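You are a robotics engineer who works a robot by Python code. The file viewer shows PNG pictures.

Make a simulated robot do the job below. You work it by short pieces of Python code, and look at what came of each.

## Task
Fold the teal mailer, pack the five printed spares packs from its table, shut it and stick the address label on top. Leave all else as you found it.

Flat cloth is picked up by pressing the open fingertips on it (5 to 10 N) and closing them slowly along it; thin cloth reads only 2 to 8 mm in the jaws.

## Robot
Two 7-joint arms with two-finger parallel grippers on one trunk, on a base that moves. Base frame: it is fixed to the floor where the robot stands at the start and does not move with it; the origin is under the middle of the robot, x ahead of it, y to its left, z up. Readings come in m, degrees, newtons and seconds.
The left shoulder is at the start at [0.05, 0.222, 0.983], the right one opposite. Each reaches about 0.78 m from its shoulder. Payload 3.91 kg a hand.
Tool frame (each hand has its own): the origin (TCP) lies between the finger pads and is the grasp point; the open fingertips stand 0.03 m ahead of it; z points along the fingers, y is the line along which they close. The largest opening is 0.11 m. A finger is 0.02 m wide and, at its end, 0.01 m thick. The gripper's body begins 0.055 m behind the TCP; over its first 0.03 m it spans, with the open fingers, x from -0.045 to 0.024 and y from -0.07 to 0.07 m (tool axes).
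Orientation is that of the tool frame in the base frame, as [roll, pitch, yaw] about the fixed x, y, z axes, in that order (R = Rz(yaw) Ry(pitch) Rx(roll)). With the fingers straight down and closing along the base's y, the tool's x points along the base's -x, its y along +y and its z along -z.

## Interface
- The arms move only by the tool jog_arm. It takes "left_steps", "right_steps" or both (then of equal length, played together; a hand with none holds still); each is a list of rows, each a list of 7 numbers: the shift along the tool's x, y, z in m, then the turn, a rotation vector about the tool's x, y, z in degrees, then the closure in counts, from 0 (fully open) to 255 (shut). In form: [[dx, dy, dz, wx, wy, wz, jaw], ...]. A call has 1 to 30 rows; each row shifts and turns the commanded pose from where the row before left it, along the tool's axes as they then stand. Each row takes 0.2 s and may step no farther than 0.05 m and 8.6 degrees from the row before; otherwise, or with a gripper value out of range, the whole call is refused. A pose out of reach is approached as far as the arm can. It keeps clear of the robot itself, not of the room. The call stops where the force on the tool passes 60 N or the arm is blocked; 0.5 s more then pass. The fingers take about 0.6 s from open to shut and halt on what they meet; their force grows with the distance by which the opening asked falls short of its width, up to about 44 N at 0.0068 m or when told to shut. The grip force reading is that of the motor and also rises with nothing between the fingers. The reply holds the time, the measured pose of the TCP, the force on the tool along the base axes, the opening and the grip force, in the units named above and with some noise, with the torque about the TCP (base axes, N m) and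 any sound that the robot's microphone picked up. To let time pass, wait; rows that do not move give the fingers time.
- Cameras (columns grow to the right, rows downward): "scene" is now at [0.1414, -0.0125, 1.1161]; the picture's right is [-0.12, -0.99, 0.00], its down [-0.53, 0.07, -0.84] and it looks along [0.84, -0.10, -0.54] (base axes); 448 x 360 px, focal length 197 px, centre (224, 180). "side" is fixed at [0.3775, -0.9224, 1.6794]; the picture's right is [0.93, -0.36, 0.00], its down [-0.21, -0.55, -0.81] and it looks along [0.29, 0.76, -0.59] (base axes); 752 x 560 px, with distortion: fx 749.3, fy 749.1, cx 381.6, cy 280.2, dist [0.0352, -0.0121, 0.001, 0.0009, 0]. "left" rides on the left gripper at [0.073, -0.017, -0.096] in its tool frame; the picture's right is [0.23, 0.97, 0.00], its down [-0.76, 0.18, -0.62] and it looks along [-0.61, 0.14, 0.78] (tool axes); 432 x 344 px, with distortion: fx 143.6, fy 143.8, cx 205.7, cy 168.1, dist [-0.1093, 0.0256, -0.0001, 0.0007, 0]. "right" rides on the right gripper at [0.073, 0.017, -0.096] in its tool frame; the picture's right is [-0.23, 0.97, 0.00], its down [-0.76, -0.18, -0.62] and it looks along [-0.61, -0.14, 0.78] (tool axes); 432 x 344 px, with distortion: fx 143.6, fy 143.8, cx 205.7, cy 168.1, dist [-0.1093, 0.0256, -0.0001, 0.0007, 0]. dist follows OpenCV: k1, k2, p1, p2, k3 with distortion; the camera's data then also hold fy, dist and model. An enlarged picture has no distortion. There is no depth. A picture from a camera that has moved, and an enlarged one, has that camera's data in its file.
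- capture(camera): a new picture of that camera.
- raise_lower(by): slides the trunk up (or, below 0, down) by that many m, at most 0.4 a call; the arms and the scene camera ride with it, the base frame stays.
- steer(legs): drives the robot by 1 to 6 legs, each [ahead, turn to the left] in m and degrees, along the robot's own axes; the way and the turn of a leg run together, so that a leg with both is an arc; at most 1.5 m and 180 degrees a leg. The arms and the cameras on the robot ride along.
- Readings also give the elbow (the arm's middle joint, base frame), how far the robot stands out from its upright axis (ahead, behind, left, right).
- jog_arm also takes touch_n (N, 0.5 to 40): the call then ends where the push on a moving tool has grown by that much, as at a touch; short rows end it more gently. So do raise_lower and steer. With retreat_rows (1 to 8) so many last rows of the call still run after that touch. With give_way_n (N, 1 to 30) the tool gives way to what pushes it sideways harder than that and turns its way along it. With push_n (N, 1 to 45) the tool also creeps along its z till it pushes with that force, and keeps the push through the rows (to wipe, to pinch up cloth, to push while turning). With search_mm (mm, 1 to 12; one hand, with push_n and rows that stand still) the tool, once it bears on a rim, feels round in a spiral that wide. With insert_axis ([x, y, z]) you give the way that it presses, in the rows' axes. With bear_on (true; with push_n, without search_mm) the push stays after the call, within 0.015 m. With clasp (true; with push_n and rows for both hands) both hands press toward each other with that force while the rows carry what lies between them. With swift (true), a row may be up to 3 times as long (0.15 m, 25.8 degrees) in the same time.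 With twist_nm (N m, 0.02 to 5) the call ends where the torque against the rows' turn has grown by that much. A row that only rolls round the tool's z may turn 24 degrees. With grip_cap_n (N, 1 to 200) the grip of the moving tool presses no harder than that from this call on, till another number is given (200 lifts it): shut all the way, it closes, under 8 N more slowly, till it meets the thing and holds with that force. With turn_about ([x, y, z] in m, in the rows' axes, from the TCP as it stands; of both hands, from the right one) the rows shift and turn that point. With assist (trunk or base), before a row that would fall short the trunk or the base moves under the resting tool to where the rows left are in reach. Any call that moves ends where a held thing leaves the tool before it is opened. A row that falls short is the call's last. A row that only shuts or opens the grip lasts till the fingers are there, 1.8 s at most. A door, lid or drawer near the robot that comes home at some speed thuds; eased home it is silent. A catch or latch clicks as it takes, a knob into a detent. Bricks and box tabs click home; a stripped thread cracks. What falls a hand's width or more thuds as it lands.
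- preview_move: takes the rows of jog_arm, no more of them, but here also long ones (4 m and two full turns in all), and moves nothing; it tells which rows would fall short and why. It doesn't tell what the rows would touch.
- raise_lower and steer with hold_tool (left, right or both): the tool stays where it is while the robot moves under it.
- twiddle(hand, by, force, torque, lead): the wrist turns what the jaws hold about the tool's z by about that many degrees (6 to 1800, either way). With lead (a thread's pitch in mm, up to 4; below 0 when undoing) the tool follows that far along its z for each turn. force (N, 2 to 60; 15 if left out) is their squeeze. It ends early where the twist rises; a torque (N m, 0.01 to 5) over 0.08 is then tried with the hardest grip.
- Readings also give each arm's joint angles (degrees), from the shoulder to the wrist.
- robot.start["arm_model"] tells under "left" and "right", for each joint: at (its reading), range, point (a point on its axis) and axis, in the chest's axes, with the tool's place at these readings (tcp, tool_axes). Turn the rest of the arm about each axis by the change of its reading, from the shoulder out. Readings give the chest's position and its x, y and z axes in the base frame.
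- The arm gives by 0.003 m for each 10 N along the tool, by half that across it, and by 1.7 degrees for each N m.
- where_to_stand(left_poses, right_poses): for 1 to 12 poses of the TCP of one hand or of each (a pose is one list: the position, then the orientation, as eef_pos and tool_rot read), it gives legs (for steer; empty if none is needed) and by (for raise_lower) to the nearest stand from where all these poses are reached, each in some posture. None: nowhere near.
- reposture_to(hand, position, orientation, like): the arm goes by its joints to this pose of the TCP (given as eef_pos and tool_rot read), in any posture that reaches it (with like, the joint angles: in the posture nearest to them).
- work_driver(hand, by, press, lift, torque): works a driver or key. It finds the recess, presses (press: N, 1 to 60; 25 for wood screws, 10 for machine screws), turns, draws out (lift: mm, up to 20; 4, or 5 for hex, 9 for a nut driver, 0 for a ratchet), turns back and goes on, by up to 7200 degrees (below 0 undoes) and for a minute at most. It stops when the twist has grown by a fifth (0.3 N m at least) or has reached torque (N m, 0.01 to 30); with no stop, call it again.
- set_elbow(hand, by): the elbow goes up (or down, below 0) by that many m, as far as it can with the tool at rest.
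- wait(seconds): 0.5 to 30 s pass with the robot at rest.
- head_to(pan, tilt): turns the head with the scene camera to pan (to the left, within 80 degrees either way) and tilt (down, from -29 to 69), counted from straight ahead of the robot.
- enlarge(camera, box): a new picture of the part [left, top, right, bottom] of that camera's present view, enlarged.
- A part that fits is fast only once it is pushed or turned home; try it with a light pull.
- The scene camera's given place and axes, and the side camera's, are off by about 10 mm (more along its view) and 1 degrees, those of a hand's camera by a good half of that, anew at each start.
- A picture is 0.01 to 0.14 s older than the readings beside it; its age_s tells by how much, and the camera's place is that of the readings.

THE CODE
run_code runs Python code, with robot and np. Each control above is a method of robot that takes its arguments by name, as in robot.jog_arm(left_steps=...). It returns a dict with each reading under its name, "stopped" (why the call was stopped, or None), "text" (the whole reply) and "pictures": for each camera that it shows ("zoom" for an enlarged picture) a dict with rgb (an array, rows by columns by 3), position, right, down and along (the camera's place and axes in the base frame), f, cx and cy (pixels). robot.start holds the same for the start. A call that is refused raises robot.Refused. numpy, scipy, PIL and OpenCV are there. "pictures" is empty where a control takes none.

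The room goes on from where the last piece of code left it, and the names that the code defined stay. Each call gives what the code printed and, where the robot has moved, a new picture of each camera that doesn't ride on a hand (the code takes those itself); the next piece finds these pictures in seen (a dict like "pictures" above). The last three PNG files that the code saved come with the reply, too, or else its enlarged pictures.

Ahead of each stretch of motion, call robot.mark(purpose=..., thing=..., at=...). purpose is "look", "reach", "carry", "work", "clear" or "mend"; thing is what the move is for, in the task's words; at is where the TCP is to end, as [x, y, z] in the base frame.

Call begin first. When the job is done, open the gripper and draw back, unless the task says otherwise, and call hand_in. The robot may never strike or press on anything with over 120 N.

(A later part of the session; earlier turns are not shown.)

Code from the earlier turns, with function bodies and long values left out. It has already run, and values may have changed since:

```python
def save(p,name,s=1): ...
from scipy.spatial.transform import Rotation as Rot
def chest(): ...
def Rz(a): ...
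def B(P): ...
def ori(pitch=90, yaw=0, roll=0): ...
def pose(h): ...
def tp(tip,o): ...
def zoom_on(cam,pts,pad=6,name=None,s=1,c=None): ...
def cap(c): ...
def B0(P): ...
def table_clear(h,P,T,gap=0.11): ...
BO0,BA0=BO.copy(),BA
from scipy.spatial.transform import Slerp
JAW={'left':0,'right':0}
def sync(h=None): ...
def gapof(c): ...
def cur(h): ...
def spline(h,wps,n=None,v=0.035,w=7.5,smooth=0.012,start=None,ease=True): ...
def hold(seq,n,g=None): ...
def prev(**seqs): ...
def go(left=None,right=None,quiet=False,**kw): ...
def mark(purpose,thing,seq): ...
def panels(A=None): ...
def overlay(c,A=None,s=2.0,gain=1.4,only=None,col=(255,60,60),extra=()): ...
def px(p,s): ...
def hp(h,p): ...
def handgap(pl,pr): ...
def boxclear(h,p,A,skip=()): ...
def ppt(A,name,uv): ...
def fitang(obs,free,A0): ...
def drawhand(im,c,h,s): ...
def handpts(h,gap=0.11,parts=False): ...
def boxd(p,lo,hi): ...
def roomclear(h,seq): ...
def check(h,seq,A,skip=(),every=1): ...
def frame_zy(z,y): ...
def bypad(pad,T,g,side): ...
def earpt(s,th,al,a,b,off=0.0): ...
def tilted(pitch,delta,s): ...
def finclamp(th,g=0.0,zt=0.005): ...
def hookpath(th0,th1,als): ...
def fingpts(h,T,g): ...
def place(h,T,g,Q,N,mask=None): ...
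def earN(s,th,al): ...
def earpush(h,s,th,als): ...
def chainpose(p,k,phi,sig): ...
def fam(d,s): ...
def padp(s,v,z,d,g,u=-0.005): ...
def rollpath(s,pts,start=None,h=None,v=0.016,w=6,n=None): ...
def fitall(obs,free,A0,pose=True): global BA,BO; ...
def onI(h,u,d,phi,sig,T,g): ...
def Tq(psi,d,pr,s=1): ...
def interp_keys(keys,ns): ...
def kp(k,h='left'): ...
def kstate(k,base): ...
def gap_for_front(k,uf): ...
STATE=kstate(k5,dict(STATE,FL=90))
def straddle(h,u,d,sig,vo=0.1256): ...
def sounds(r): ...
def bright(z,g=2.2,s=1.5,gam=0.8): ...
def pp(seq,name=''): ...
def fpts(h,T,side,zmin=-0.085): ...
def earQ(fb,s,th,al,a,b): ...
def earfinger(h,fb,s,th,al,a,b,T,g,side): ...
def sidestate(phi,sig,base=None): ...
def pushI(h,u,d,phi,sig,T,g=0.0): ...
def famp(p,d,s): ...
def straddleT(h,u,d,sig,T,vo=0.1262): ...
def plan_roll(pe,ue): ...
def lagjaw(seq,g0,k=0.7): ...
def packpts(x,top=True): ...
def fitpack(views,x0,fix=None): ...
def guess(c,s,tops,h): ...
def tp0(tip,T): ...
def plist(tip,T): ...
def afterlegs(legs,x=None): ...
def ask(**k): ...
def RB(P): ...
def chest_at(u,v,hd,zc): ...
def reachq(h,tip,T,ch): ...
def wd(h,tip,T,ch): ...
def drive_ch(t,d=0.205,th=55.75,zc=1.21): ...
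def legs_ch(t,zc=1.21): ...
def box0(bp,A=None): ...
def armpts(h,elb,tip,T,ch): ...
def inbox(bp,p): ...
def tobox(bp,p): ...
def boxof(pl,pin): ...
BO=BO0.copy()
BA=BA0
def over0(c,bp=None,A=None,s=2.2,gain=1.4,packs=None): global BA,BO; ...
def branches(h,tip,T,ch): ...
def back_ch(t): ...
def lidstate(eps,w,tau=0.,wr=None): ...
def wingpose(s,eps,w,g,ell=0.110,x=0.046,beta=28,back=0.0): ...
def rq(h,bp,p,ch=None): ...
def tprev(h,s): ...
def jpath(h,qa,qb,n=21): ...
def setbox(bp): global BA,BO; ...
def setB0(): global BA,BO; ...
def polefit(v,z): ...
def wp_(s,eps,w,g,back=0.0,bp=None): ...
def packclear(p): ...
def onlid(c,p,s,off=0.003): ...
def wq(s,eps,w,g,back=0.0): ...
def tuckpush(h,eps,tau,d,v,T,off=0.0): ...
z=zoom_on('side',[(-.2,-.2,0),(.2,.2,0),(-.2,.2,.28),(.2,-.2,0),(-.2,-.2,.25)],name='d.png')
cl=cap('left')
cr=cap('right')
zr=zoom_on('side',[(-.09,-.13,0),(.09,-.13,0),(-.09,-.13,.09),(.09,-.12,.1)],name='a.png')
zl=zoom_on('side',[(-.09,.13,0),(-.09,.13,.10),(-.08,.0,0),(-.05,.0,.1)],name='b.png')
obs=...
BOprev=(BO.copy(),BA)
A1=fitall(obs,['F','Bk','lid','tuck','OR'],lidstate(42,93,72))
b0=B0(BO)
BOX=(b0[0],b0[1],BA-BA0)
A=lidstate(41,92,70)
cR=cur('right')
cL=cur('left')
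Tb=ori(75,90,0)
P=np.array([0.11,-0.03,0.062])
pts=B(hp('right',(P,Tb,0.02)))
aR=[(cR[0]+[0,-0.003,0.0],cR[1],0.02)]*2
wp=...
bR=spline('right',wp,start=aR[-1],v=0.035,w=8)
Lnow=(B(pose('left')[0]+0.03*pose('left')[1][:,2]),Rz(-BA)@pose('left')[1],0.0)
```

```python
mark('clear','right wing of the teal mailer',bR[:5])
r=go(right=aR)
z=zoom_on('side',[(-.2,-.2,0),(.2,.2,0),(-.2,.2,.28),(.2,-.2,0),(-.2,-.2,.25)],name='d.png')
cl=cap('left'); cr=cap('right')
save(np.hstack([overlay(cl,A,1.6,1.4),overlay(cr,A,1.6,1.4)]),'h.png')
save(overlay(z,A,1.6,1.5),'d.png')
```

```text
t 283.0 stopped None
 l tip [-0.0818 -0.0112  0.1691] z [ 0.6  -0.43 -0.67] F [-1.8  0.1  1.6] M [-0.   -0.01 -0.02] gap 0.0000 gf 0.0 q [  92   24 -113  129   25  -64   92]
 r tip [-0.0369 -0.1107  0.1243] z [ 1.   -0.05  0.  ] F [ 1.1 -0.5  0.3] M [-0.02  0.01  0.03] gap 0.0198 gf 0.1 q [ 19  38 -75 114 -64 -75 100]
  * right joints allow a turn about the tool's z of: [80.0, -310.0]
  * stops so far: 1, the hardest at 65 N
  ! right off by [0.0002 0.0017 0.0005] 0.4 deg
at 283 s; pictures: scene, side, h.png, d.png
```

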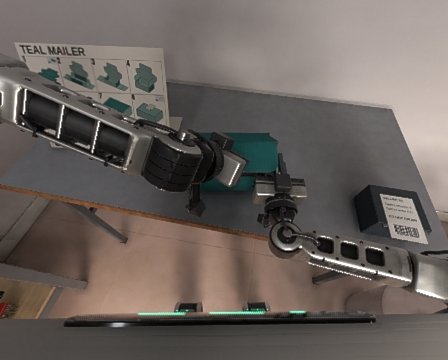

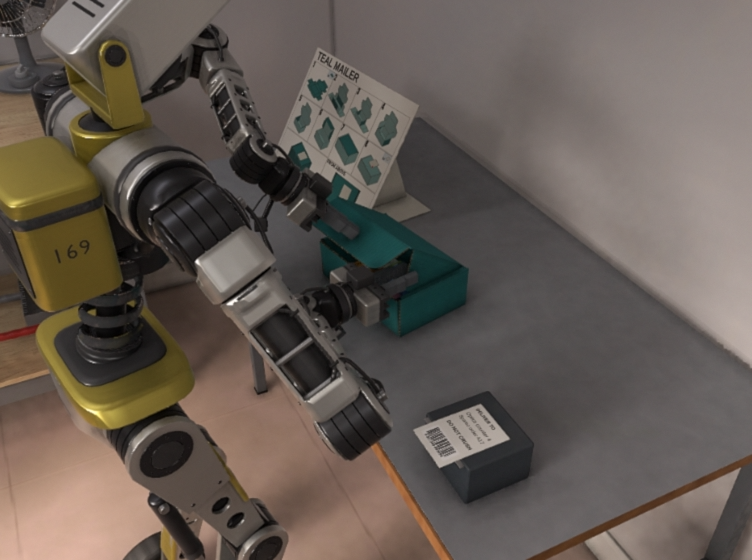

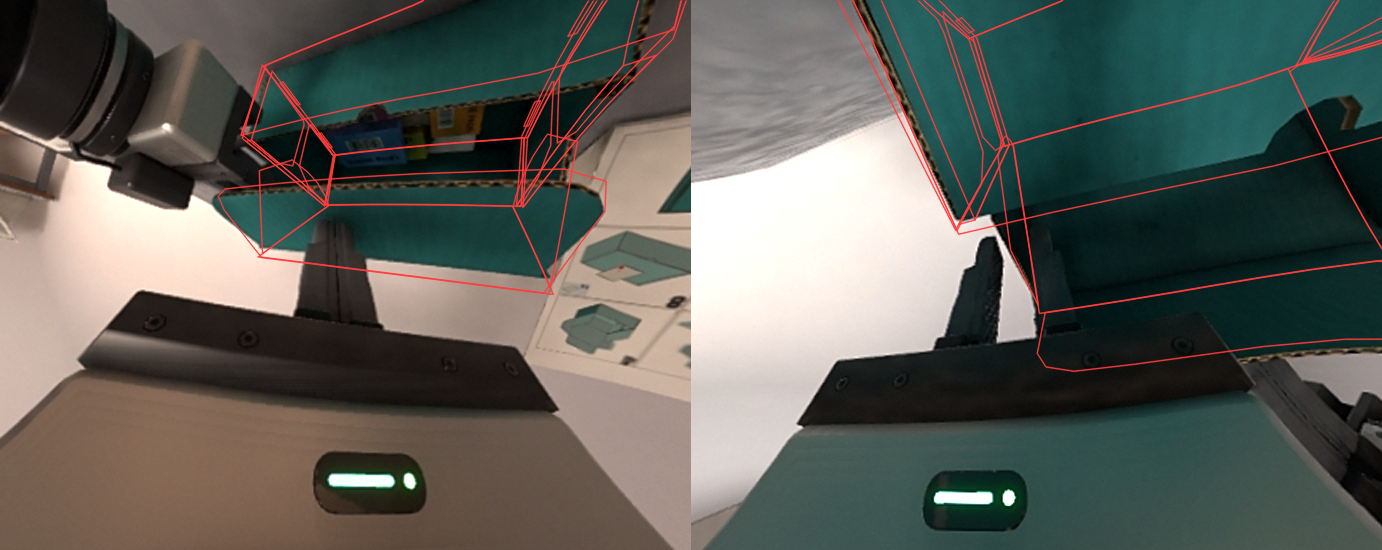

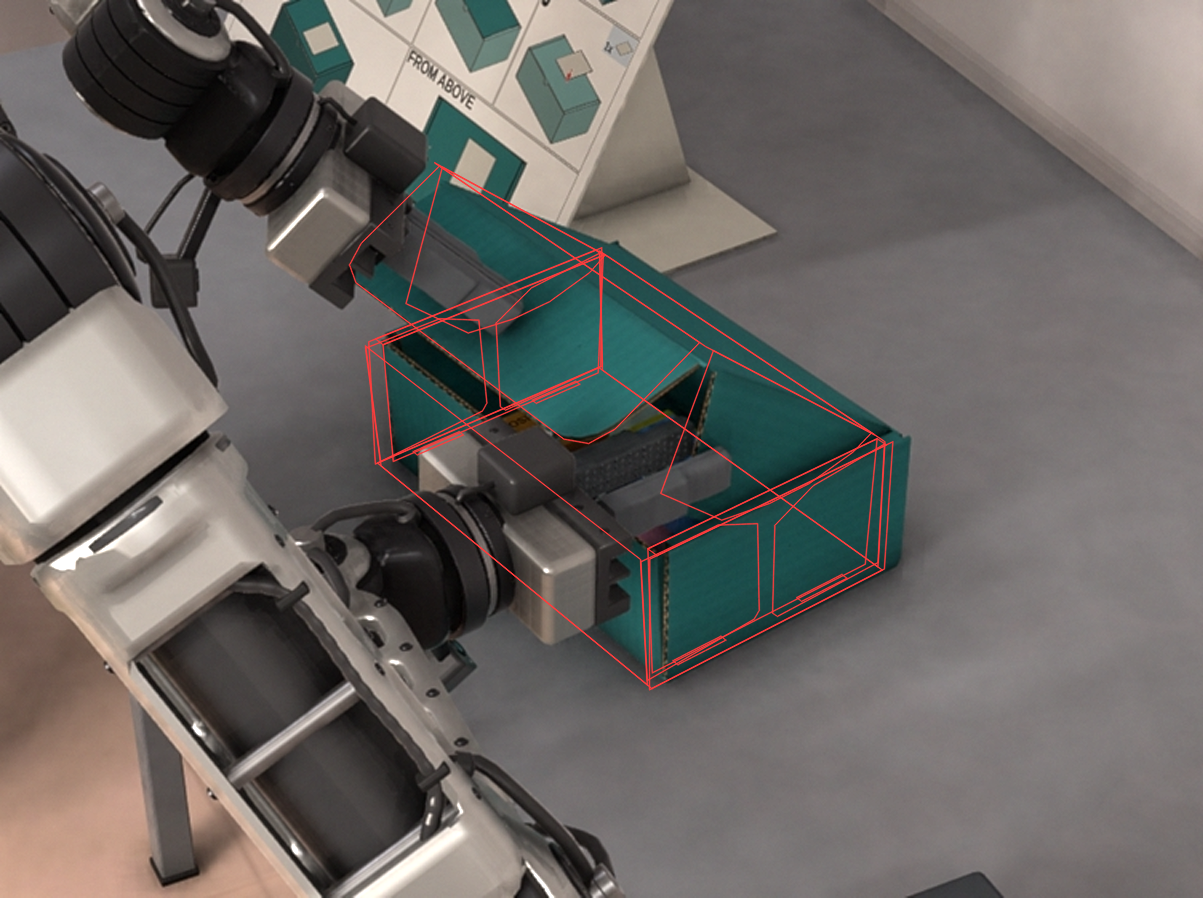

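```python
zr=zoom_on('side',[(-.08,-.13,0),(.10,-.13,0),(-.09,-.13,.17),(.1,-.12,.1)],name='a.png')
save(bright(zr,2.0,1.6),'a.png')
zl=zoom_on('side',[(-.09,.13,0),(-.05,.13,.19),(-.08,.0,0),(.09,.12,.1)],name='b.png')
save(bright(zl,2.0,1.6),'b.png')
save(bright(cl,1.6,3),'c.png')
```

```text
at 283 s; pictures: a.png, b.png, c.png
```

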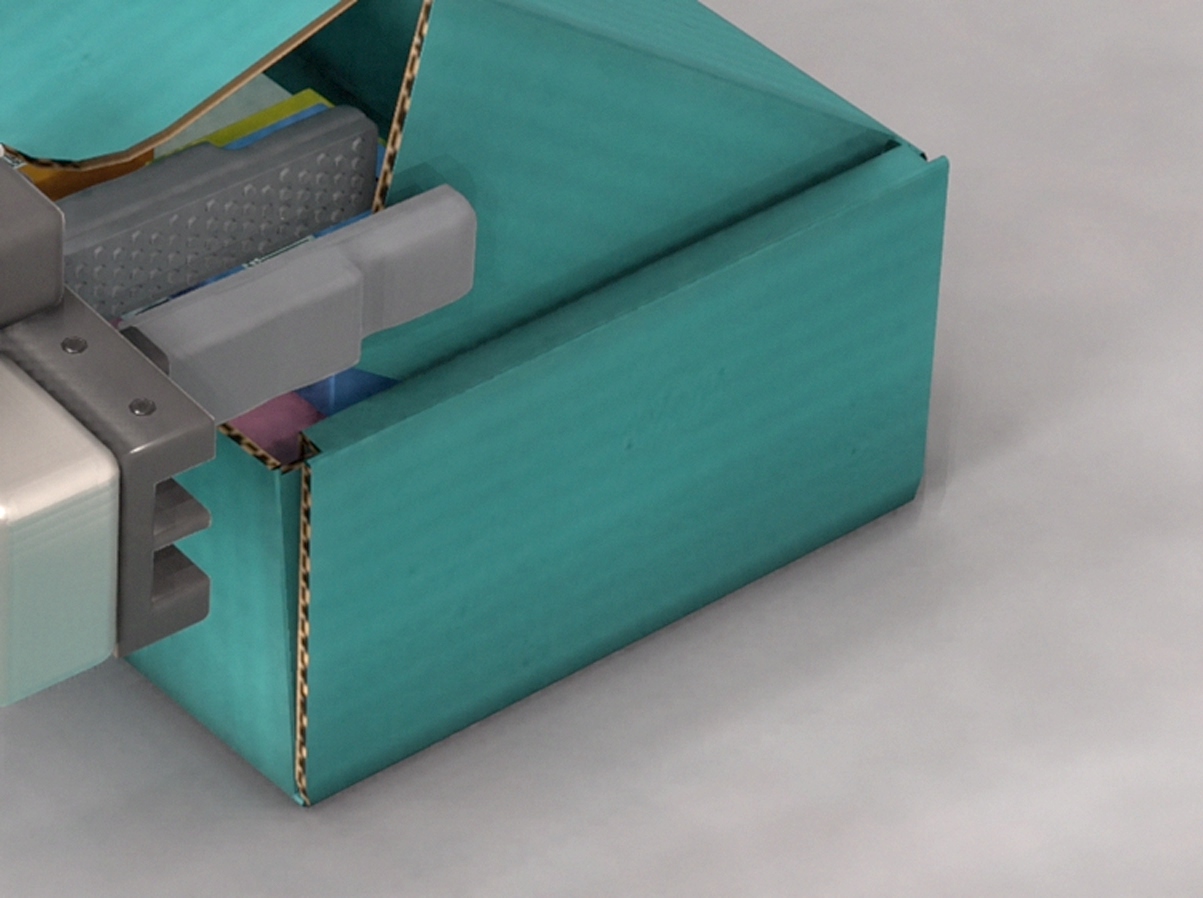

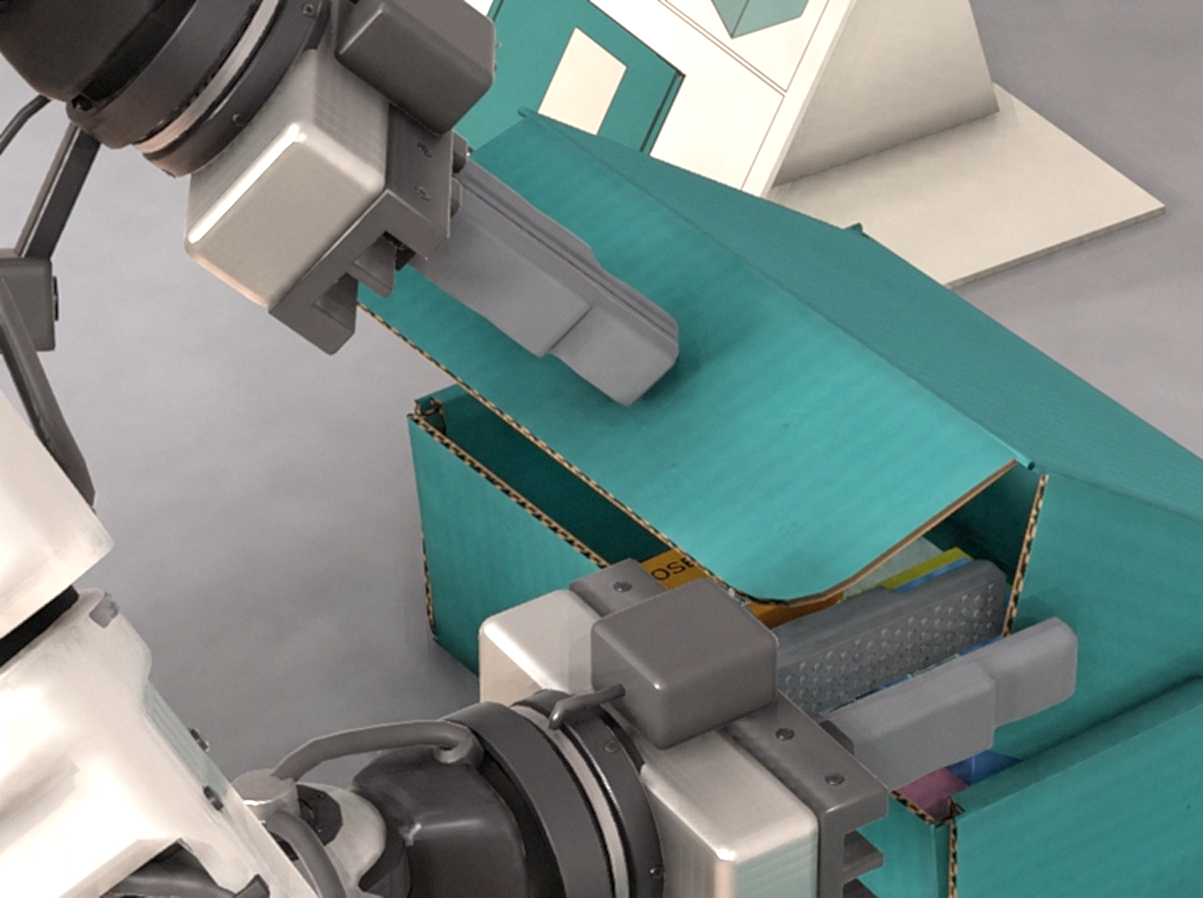

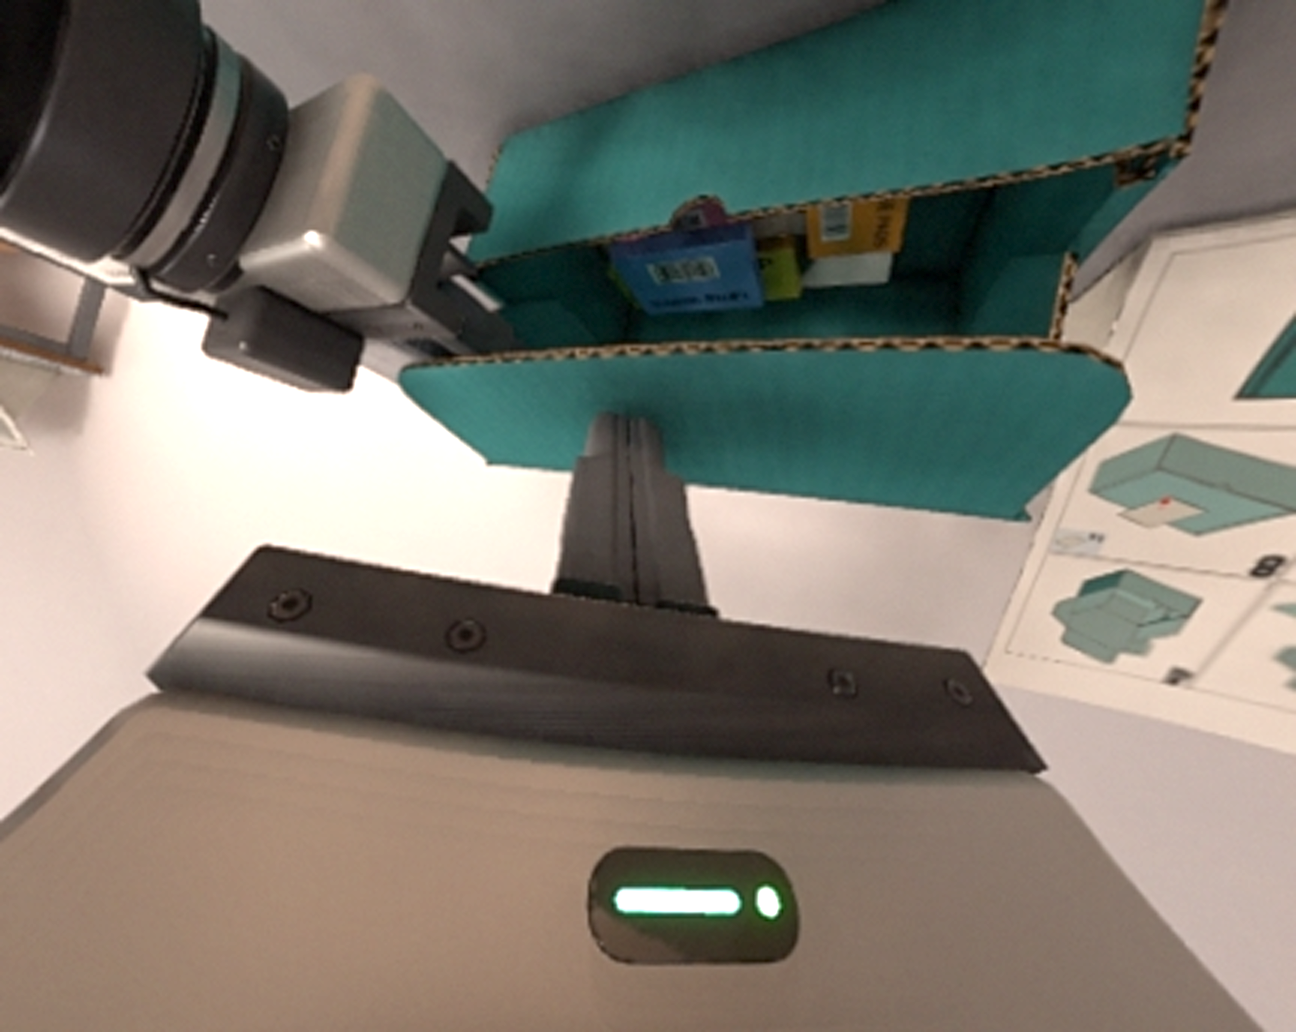

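```python
obs=[(zr,1.6,'OR',(-.0805,-.1235),(303,802)),(zr,1.6,'OR',(-.0805,-.2062),(305,460)),(zr,1.6,'OR',(.0805,-.2062),(941,158)),(zr,1.6,'OR',(.0805,-.1235),(914,494)),(zr,1.6,'F',(-.162,-.12),(277,469)),
(zl,1.6,'F',(-.162,.12),(412,417)),(zl,1.6,'F',(-.079,.12),(436,638)),(zl,1.6,'lid',(.3165,.112),(522,112)),(zl,1.6,'lid',(.3165,-.112),(1030,466)),(zl,1.6,'Bk',(.162,.12),(856,229)),(zl,1.6,'tuck',(.3935,-.089),(757,601)),
(cl,3,'tuck',(.3165,-.1075),(487,462)),(cl,3,'lid',(.3165,.112),(1027,517)),(cl,3,'tuck',(.3935,.089),(1060,345)),(cl,3,'F',(-.162,.12),(1183,140))]
BOprev=(BO.copy(),BA)
A1=fitall(obs,['F','Bk','lid','tuck','OR'],lidstate(38,93,62))
print('eps',180-A1['Bk']-A1['lid'], 'shift',(Rz(-BOprev[1])@(BO-BOprev[0])).round(4),BA-BOprev[1])
save(overlay(z,A1,1.6,1.5),'d.png'); save(np.hstack([overlay(cl,A1,1.6,1.4),overlay(cr,A1,1.6,1.4)]),'h.png')
b0=B0(BO); BOX=(b0[0],b0[1],BA-BA0); print(BOX)
def now(h):
    P,T=pose(h); return (B(P+0.03*T[:,2]),Rz(-BA)@T,gapof(JAW[h]))
def contact(h,A,name='tuck',p=None):
    p=p or now(h); M=panels(A)['_'+name]; f=np.r_[fpts(h,p[1],1,-0.06),fpts(h,p[1],-1,-0.06)]+p[0]
    q=(f-M[:3,3])@M[:3,:3]; i=q[:,2].argmax(); return q[i].round(4)
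print(contact('left',A1), now('right')[0], boxclear('right',now('right'),A1))
```

```text
{'F': 86.2, 'Bk': 90.2, 'lid': 54.3, 'tuck': 52.1, 'OR': 91.1} frame [0.0958 0.0665 0.    ] 9.63 res 7.0
eps 35.5 shift [ 0.0103 -0.0015  0.    ] -0.22830012982115377
(np.float64(0.09584451452604076), np.float64(0.06646563224852231), np.float64(9.628133571848707))
[0.3628 0.002  0.0008] [-0.0468 -0.1094  0.1243] (0.0066, 'body', 'tuck')
at 283 s; pictures: d.png, h.png
```

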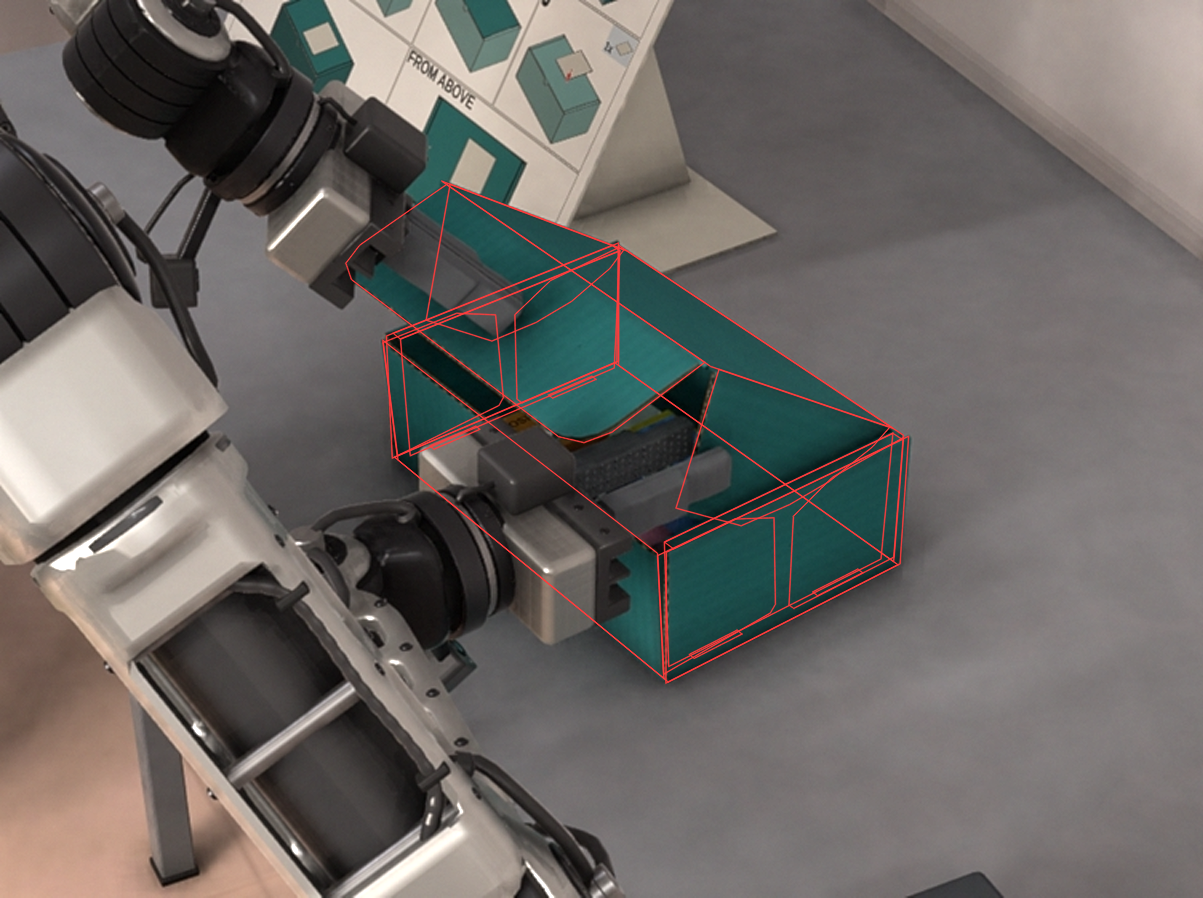

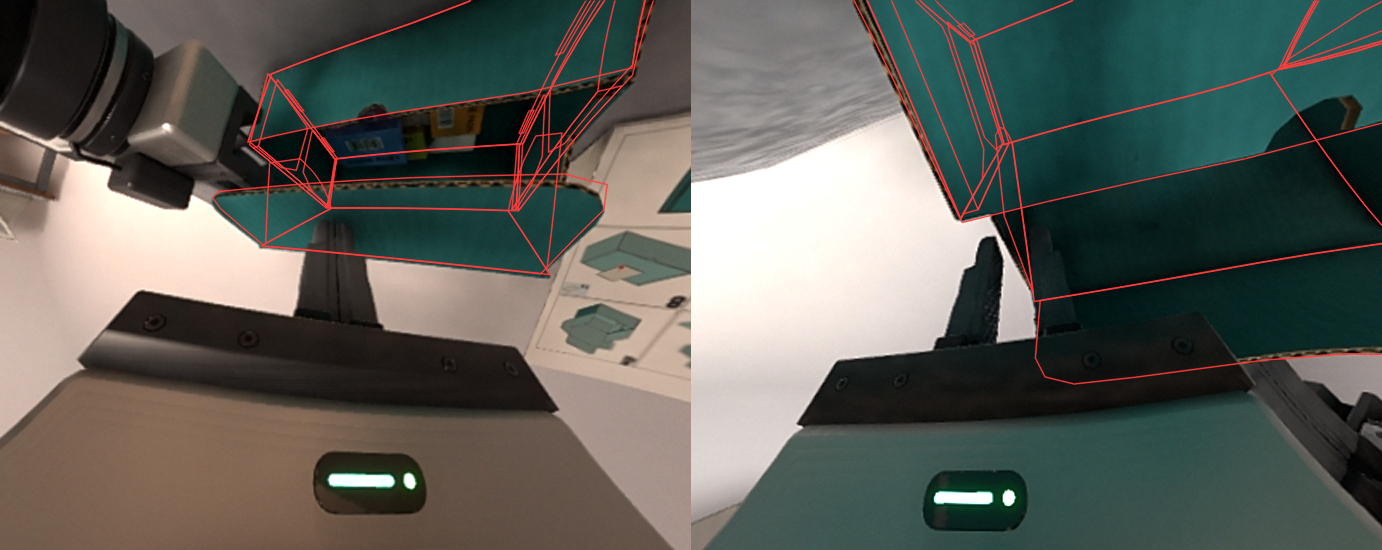

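```python
STATE.update(F=86.2,Bk=90.2,OR=91)
A=lidstate(36,92,53)
ch=chest()
def blocker(T,v,zt,g,uw=0.0825):
    pts=B(hp('right',(np.array([0.1,v,zt]),T,g))); m=(pts[:,2]<0.088)
    return (np.array([0.1+uw-pts[m,0].min(),v,zt]),T,g)
for pitch,yaw,roll,g,v in [(75,90,0,.02,-.03),(75,90,0,.02,0),(80,60,0,.02,0),(80,0,0,.02,0),(80,0,0,.05,0),(85,0,0,.05,0),(75,0,0,.05,0),(70,0,0,.05,0),(80,0,-90,.02,0),(80,0,90,.02,0),(75,30,0,.02,0),(75,45,45,.05,0),(75,45,-45,.05,0)]:
    p=blocker(ori(pitch,yaw,roll),v,0.066,g)
    print(pitch,yaw,roll,g,v,p[0].round(3),p[1][:,1].round(2),boxclear('right',p,A,skip=(('fing','Bk'),('fing','lid'))),boxclear('right',p,A),round(handgap(now('left'),p),3),rq('right',BOX,p,ch))
```

```text
75 90 0 0.02 -0.03 [ 0.108 -0.03   0.066] [-1.  0.  0.] (0.0213, 'body', 'lid') (0.0034, 'fing', 'lid') 0.123 (0.581, (23.0, [71, 0, -63, 25, 72, -78, -70], [-0.03, -0.14, 0.32]))
75 90 0 0.02 0 [0.109 0.    0.066] [-1.  0.  0.] (0.0213, 'body', 'lid') (0.0034, 'fing', 'lid') 0.119 (0.587, None)
80 60 0 0.02 0 [0.107 0.    0.066] [-0.87  0.5   0.  ] (0.0174, 'body', 'lid') (0.001, 'fing', 'lid') 0.105 (0.573, (22.0, [76, -1, -89, 33, 86, -70, -27], [-0.03, -0.13, 0.34]))
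80 0 0 0.02 0 [0.096 0.    0.066] [0. 1. 0.] (0.0032, 'cam', 'lid') (0.0024, 'fing', 'lid') 0.058 (0.557, (24.0, [76, 1, -90, 45, 73, -73, 47], [-0.03, -0.14, 0.34]))
80 0 0 0.05 0 [0.096 0.    0.066] [0. 1. 0.] (0.0032, 'cam', 'lid') (0.0024, 'fing', 'lid') 0.058 (0.557, (24.0, [76, 1, -90, 45, 73, -73, 47], [-0.03, -0.14, 0.34]))
85 0 0 0.05 0 [0.094 0.    0.066] [0. 1. 0.] (0.0151, 'cam', 'lid') (0.0026, 'fing', 'Bk') 0.068 (0.572, (19.0, [76, -4, -90, 34, 78, -75, 39], [-0.03, -0.12, 0.34]))
75 0 0 0.05 0 [0.099 0.    0.066] [0. 1. 0.] (-0.0004, 'cam', 'lid') (-0.0004, 'cam', 'lid') 0.048 (0.543, (27.0, [75, 4, -90, 52, 67, -70, 52], [-0.03, -0.16, 0.33]))
70 0 0 0.05 0 [0.1   0.    0.066] [0. 1. 0.] (-0.001, 'cam', 'lid') (-0.001, 'cam', 'lid') 0.037 (0.53, (30.0, [74, 7, -90, 59, 60, -68, 58], [-0.03, -0.17, 0.33]))
80 0 -90 0.02 0 [0.112 0.    0.066] [-0.98  0.   -0.17] (0.0121, 'body', 'lid') (0.0026, 'fing', 'Bk') 0.102 (0.571, (20.0, [76, -3, -90, 34, 75, -71, -50], [-0.03, -0.12, 0.34]))
80 0 90 0.02 0 [0.112 0.    0.066] [0.98 0.   0.17] (0.0121, 'body', 'lid') (0.0026, 'fing', 'Bk') 0.102 (0.571, (20.0, [76, -3, -90, 34, 75, -71, 130], [-0.03, -0.12, 0.34]))
75 30 0 0.02 0 [0.109 0.    0.066] [-0.5   0.87  0.  ] (-0.0005, 'cam', 'lid') (-0.0005, 'cam', 'lid') 0.066 (0.55, (29.0, [75, 6, -89, 49, 75, -65, 15], [-0.02, -0.17, 0.33]))
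75 45 45 0.05 0 [0.097 0.    0.066] [-0.02  0.98  0.18] (0.0008, 'cam', 'lid') (0.0008, 'cam', 'lid') 0.058 (0.544, (32.0, [75, 9, -89, 52, 79, -65, 44], [-0.02, -0.18, 0.33]))
75 45 -45 0.05 0 [0.128 0.    0.066] [-0.98  0.02 -0.18] (0.0159, 'body', 'lid') (0.0029, 'fing', 'Bk') 0.116 (0.573, (23.0, [76, 0, -90, 33, 85, -64, -57], [-0.03, -0.14, 0.34]))
at 283 s; pictures: none, as the robot has not moved
```

```python
sync('right'); cR=cur('right')
A=lidstate(35.5,92,53)
pb=blocker(ori(84,0,0),0.0,0.068,0.06,uw=0.0825); print(pb[0])
wp=[((-0.080,-0.113,0.123),cR[1],0.02),((-0.080,-0.165,0.135),ori(10,0,0),None),((0.02,-0.19,0.14),ori(42,0,0),0.03),((0.112,-0.135,0.135),ori(70,0,0),0.05),((0.108,-0.02,0.115),ori(80,0,0),0.06),(pb[0]+[0.004,0,0.02],pb[1],None),(pb[0],pb[1],None)]
bR=spline('right',wp,v=0.035,w=8)
Lnow=now('left')
for p in bR: print(p[0].round(3),boxclear('right',p,A),round(handgap(Lnow,p),3),round(table_clear('right',*tp(p[0],p[1]),p[2]),3),rq('right',BOX,p)[0])
print(roomclear('right',bR)); t=prev(right=bR)
```

```text
[0.0943 0.     0.068 ]
[-0.064 -0.112  0.124] (0.0085, 'fing', 'WR') 0.048 0.027 0.344
[-0.08  -0.131  0.127] (0.0114, 'fing', 'tuck') 0.061 0.037 0.317
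[-0.077 -0.16   0.134] (0.0263, 'fing', 'tuck') 0.074 0.058 0.286
[-0.057 -0.171  0.136] (0.0211, 'body', 'tuck') 0.076 0.078 0.276
[-0.032 -0.177  0.137] (0.0046, 'body', 'tuck') 0.08 0.099 0.281
[-0.007 -0.183  0.139] (0.0061, 'body', 'tuck') 0.091 0.121 0.297
[ 0.018 -0.187  0.14 ] (0.011, 'body', 'tuck') 0.098 0.132 0.325
[ 0.044 -0.175  0.139] (0.0199, 'body', 'lid') 0.1 0.132 0.363
[ 0.071 -0.16   0.137] (0.0208, 'cam', 'tuck') 0.104 0.132 0.41
[ 0.097 -0.144  0.136] (0.0246, 'cam', 'lid') 0.104 0.132 0.46
[ 0.111 -0.12   0.132] (0.0439, 'cam', 'lid') 0.103 0.129 0.497
[ 0.11  -0.086  0.126] (0.0429, 'fing', 'OR') 0.087 0.124 0.514
[ 0.109 -0.051  0.12 ] (0.038, 'fing', 'lid') 0.079 0.118 0.533
[ 0.106 -0.02   0.111] (0.0287, 'fing', 'Bk') 0.079 0.109 0.552
[ 0.098 -0.002  0.084] (0.0078, 'fing', 'lid') 0.071 0.083 0.566
[0.094 0.    0.068] (0.0023, 'fing', 'lid') 0.066 0.067 0.568
card 0.118 disp 0.129
preview: every row is in reach
at 283 s; pictures: scene, side
```

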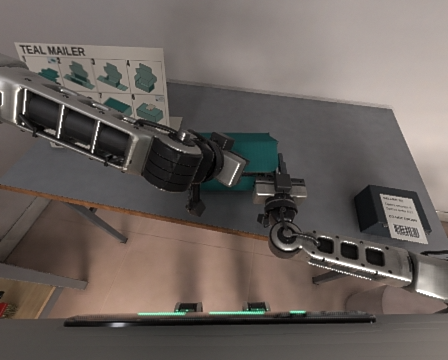

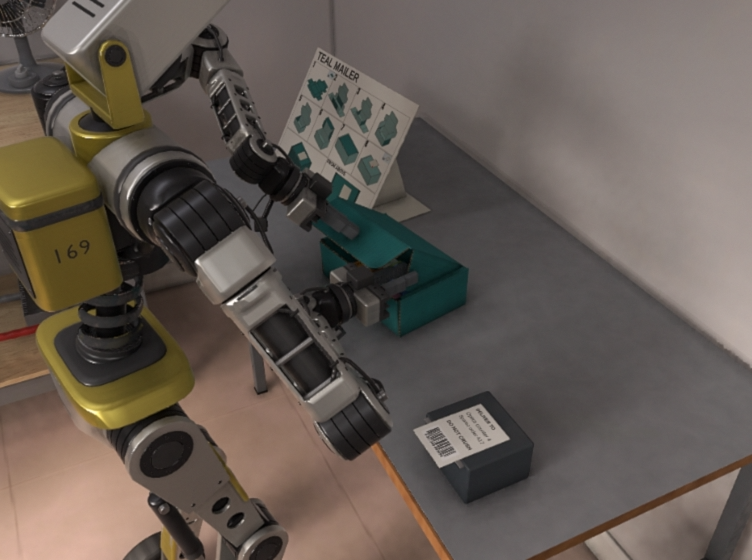

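```python
wp=[((-0.080,-0.113,0.123),cR[1],0.02),((-0.078,-0.185,0.135),ori(10,0,0),None),((0.02,-0.205,0.14),ori(42,0,0),0.03),((0.112,-0.14,0.135),ori(70,0,0),0.05),((0.110,-0.02,0.112),ori(80,0,0),0.06),(pb[0]+[0.008,0,0.008],pb[1],None),(pb[0],pb[1],None)]
bR=spline('right',wp,v=0.035,w=8)
cl_=[boxclear('right',p,A)[0] for p in bR]; print(cl_)
t=prev(right=bR)
if 'every row' in t and min(cl_[2:-2])>0.012:
    mark('reach','back wall of the teal mailer',bR)
    r=go(right=bR)
    z=zoom_on('side',[(-.2,-.2,0),(.2,.2,0),(-.2,.2,.28),(.2,-.2,0),(-.2,-.2,.25)],name='d.png')
    cl=cap('left'); cr=cap('right')
    save(np.hstack([overlay(cl,A,1.6,1.4),overlay(cr,A,1.6,1.4)]),'h.png')
    save(overlay(z,A,1.6,1.5),'d.png')
```

```text
[0.0083, 0.0131, 0.0299, 0.0375, 0.023, 0.0182, 0.0229, 0.0181, 0.0268, 0.0243, 0.0305, 0.0445, 0.0416, 0.0368, 0.0282, 0.0114, 0.0023]
preview: every row is in reach
t 286.8 stopped None
 l tip [-0.0898 -0.0097  0.1696] z [ 0.61 -0.43 -0.67] F [-1.4 -0.4  1.1] M [-0.01 -0.02  0.01] gap 0.0000 gf 0.0 q [  92   24 -114  129   25  -64   92]
 r tip [ 0.0969 -0.      0.0688] z [ 0.11 -0.01 -0.99] F [0.  0.  0.4] M [-0.02  0.01 -0.01] gap 0.0603 gf 0.2 q [ 68  -4 -65  36  53 -83  38]
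  * right joints allow a turn about the tool's z of: [140.0, -210.0]
  * stops so far: 1, the hardest at 65 N
  ! right off by [0.0025 0.0002 0.0008] 0.6 deg
at 287 s; pictures: scene, side, h.png, d.png
```

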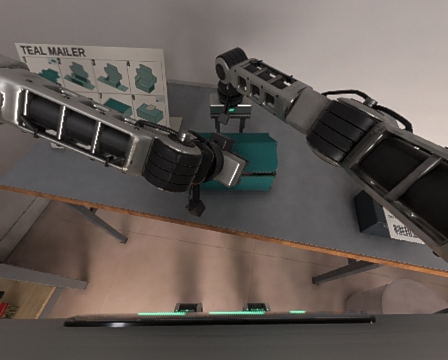

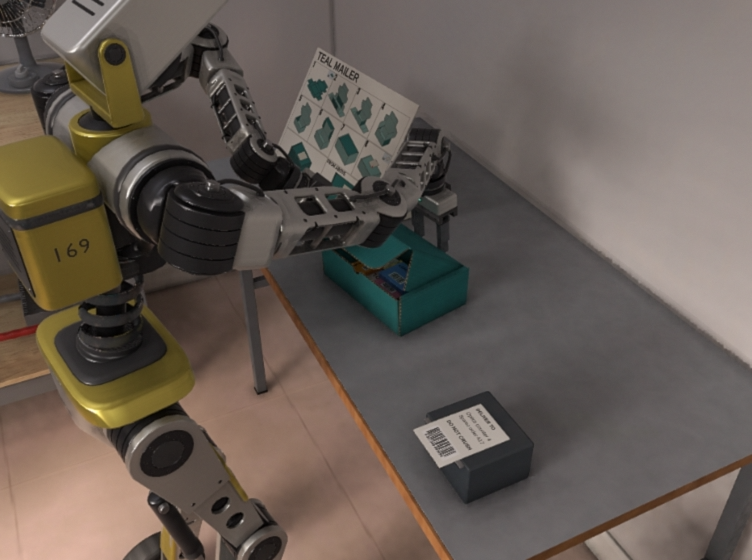

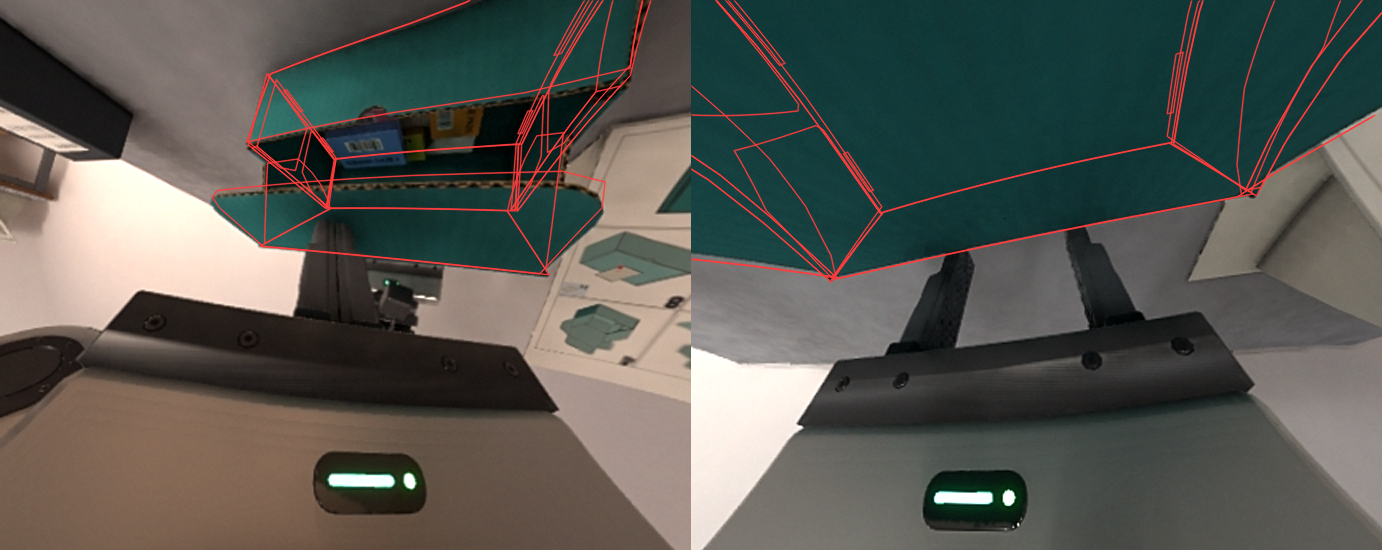

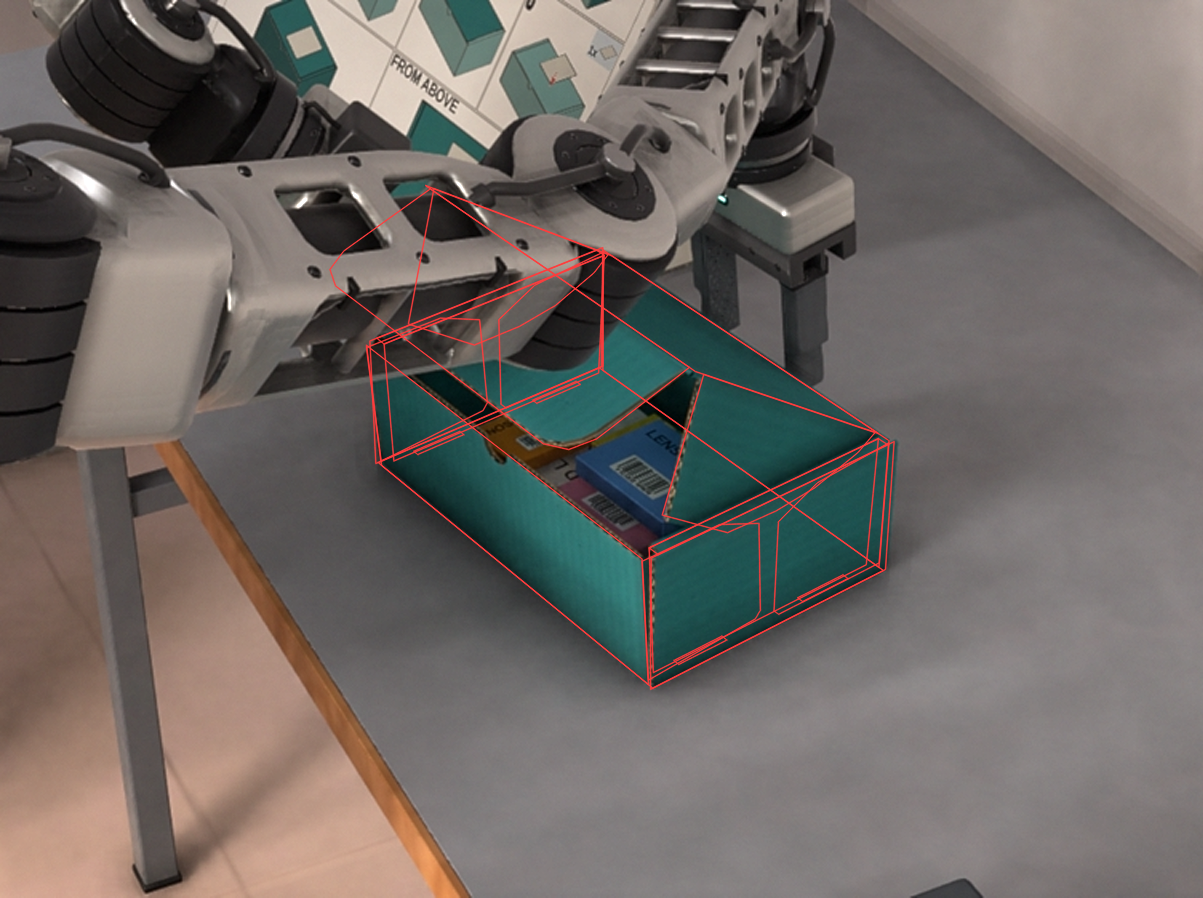

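```python
def chain(h,p0,A0,keys,n,extra=0.0):
    """keys: (eps,tau,Bk,T); the fingertips stay stuck to the tuck"""
    K=[(180-A0['Bk']-A0['lid'],A0['tuck'],A0['Bk'],p0[1])]+keys
    sl=Slerp(range(len(K)),Rot.from_matrix([k[3] for k in K]))
    F=np.r_[fpts(h,np.eye(3),1,-0.025),fpts(h,np.eye(3),-1,-0.025)]
    M=panels(A0)['_tuck']; q=((F@p0[1].T+p0[0])-M[:3,3])@M[:3,:3]; i=q[:,2].argmax(); ct=q[i].copy(); z0=ct[2]
    out=[];N=n*8
    for j in range(1,N+1):
        t=j/N*(len(K)-1); e,ta,bk=[np.interp(t,range(len(K)),[k[m] for k in K]) for m in range(3)]
        A=dict(A0,Bk=bk,lid=180-e-bk,tuck=ta); M=panels(A)['_tuck']; T=sl(t).as_matrix()
        P=M[:3,:3]@ct+M[:3,3]-T@F[i]; q=((F@T.T+P)-M[:3,3])@M[:3,:3]; i=q[:,2].argmax()
        P=P-M[:3,2]*(q[i,2]-z0); ct=np.r_[q[i,:2],z0]
        if j%8==0:
            out.append((P+M[:3,2]*extra*min(1,j/16),T,0.0)); tipp=ppt(A,'tuck',(0.3935,0))
            print(round(e,1),round(ta,1),'d',round(ct[0]-0.3165,4),'tip',P.round(4),'edge',tipp[[0,2]].round(4),boxclear(h,out[-1],A,skip=(('fing','tuck'),)),round(table_clear(h,*tp(P,T),0),3))
    return out
sync('left')
A0=lidstate(35.5,92,53.5); print(contact('left',A0))
cL=chain('left',cur('left'),A0,[(36,71,88.8,ori(33,-31,0)),(36,88,88.6,ori(24,-26,0)),(34.5,103,88.6,ori(16,-22,0))],9,extra=0.001)
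sync('right'); cR=cur('right'); rR=[(cR[0]+[-0.0025,0,0],cR[1],cR[2])]
t=prev(left=cL,right=hold(rR,len(cL)-1))
```

```text
[ 0.3606  0.0023 -0.0001]
35.7 59.3 d 0.0441 tip [-0.0875 -0.0095  0.1661] edge [-0.1167  0.1437] (0.0289, 'fing', 'lid') 0.158
35.8 65.2 d 0.0441 tip [-0.0848 -0.0093  0.1628] edge [-0.1123  0.1372] (0.0277, 'fing', 'lid') 0.153
36.0 71.0 d 0.0441 tip [-0.0818 -0.009   0.1597] edge [-0.1073  0.1311] (0.0268, 'fing', 'lid') 0.142
36.0 76.7 d 0.0441 tip [-0.0792 -0.0088  0.1565] edge [-0.1026  0.1251] (0.0259, 'fing', 'lid') 0.131
36.0 82.3 d 0.0441 tip [-0.0763 -0.0086  0.1534] edge [-0.0972  0.1196] (0.0251, 'fing', 'lid') 0.12
36.0 88.0 d 0.0441 tip [-0.0731 -0.0084  0.1507] edge [-0.0914  0.1146] (0.0244, 'fing', 'lid') 0.109
35.5 93.0 d 0.0441 tip [-0.0707 -0.0083  0.1472] edge [-0.0861  0.1093] (0.0238, 'fing', 'lid') 0.099
35.0 98.0 d 0.0441 tip [-0.068  -0.0081  0.144 ] edge [-0.0805  0.1045] (0.0233, 'fing', 'lid') 0.089
34.5 103.0 d 0.0441 tip [-0.0651 -0.008   0.1412] edge [-0.0745  0.1003] (0.0228, 'fing', 'lid') 0.079
preview: every row is in reach
at 287 s; pictures: scene, side
```

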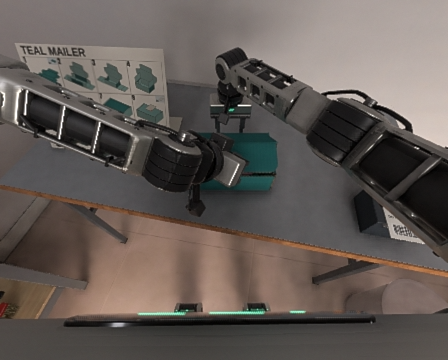

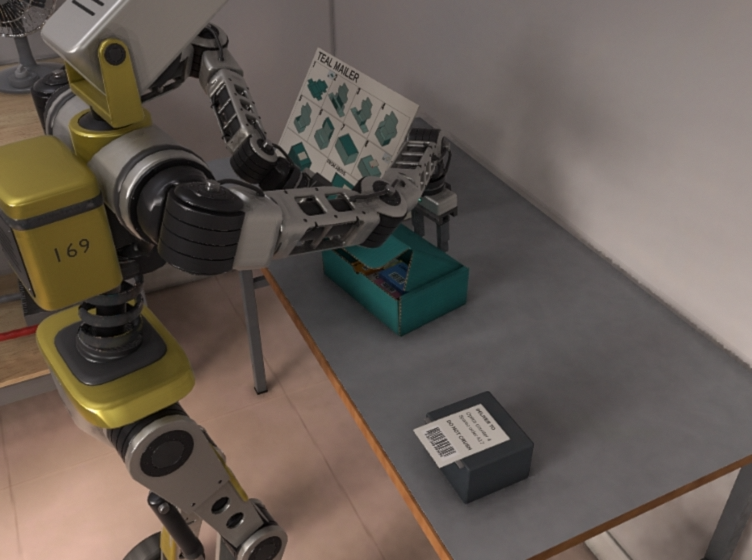

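```python
mark('work','tuck flap of the teal mailer',cL)
r=go(left=cL,right=rR,touch_n=18)
STATE['Bk']=88.6
A=lidstate(34.5,92,103)
z=zoom_on('side',[(-.12,-.14,0),(.1,.14,0),(-.12,.14,.2),(.1,-.14,0),(-.12,-.14,.2)],name='d.png')
cl=cap('left'); cr=cap('right')
save(np.hstack([overlay(cl,A,1.6,1.4),overlay(cr,A,1.6,1.4)]),'h.png')
save(overlay(z,A,1.6,1.5),'d.png'); save(bright(z,2,1.6),'a.png')
```

```text
t 289.0 stopped None
 l tip [-0.0665 -0.0082  0.1403] z [ 0.89 -0.37 -0.27] F [-4.  -1.8  2.8] M [ 0.01 -0.   -0.02] gap 0.0000 gf 0.1 q [  71   19 -120  120  -21  -84  110]
 r tip [ 0.0947 -0.0027  0.0679] z [ 0.11 -0.01 -0.99] F [3.4 0.6 0.8] M [-0.02 -0.07  0.  ] gap 0.0603 gf 0.7 q [ 68  -4 -65  38  52 -83  38]
  * left joints allow a turn about the tool's z of: [310.0, -130.0]
  * right joints allow a turn about the tool's z of: [140.0, -210.0]
  * stops so far: 1, the hardest at 65 N
  ! left off by [-0.0022 -0.     -0.0006] 0.5 deg
  ! right off by [ 0.0001 -0.0026 -0.001 ] 0.4 deg
at 289 s; pictures: scene, side, h.png, d.png, a.png
```

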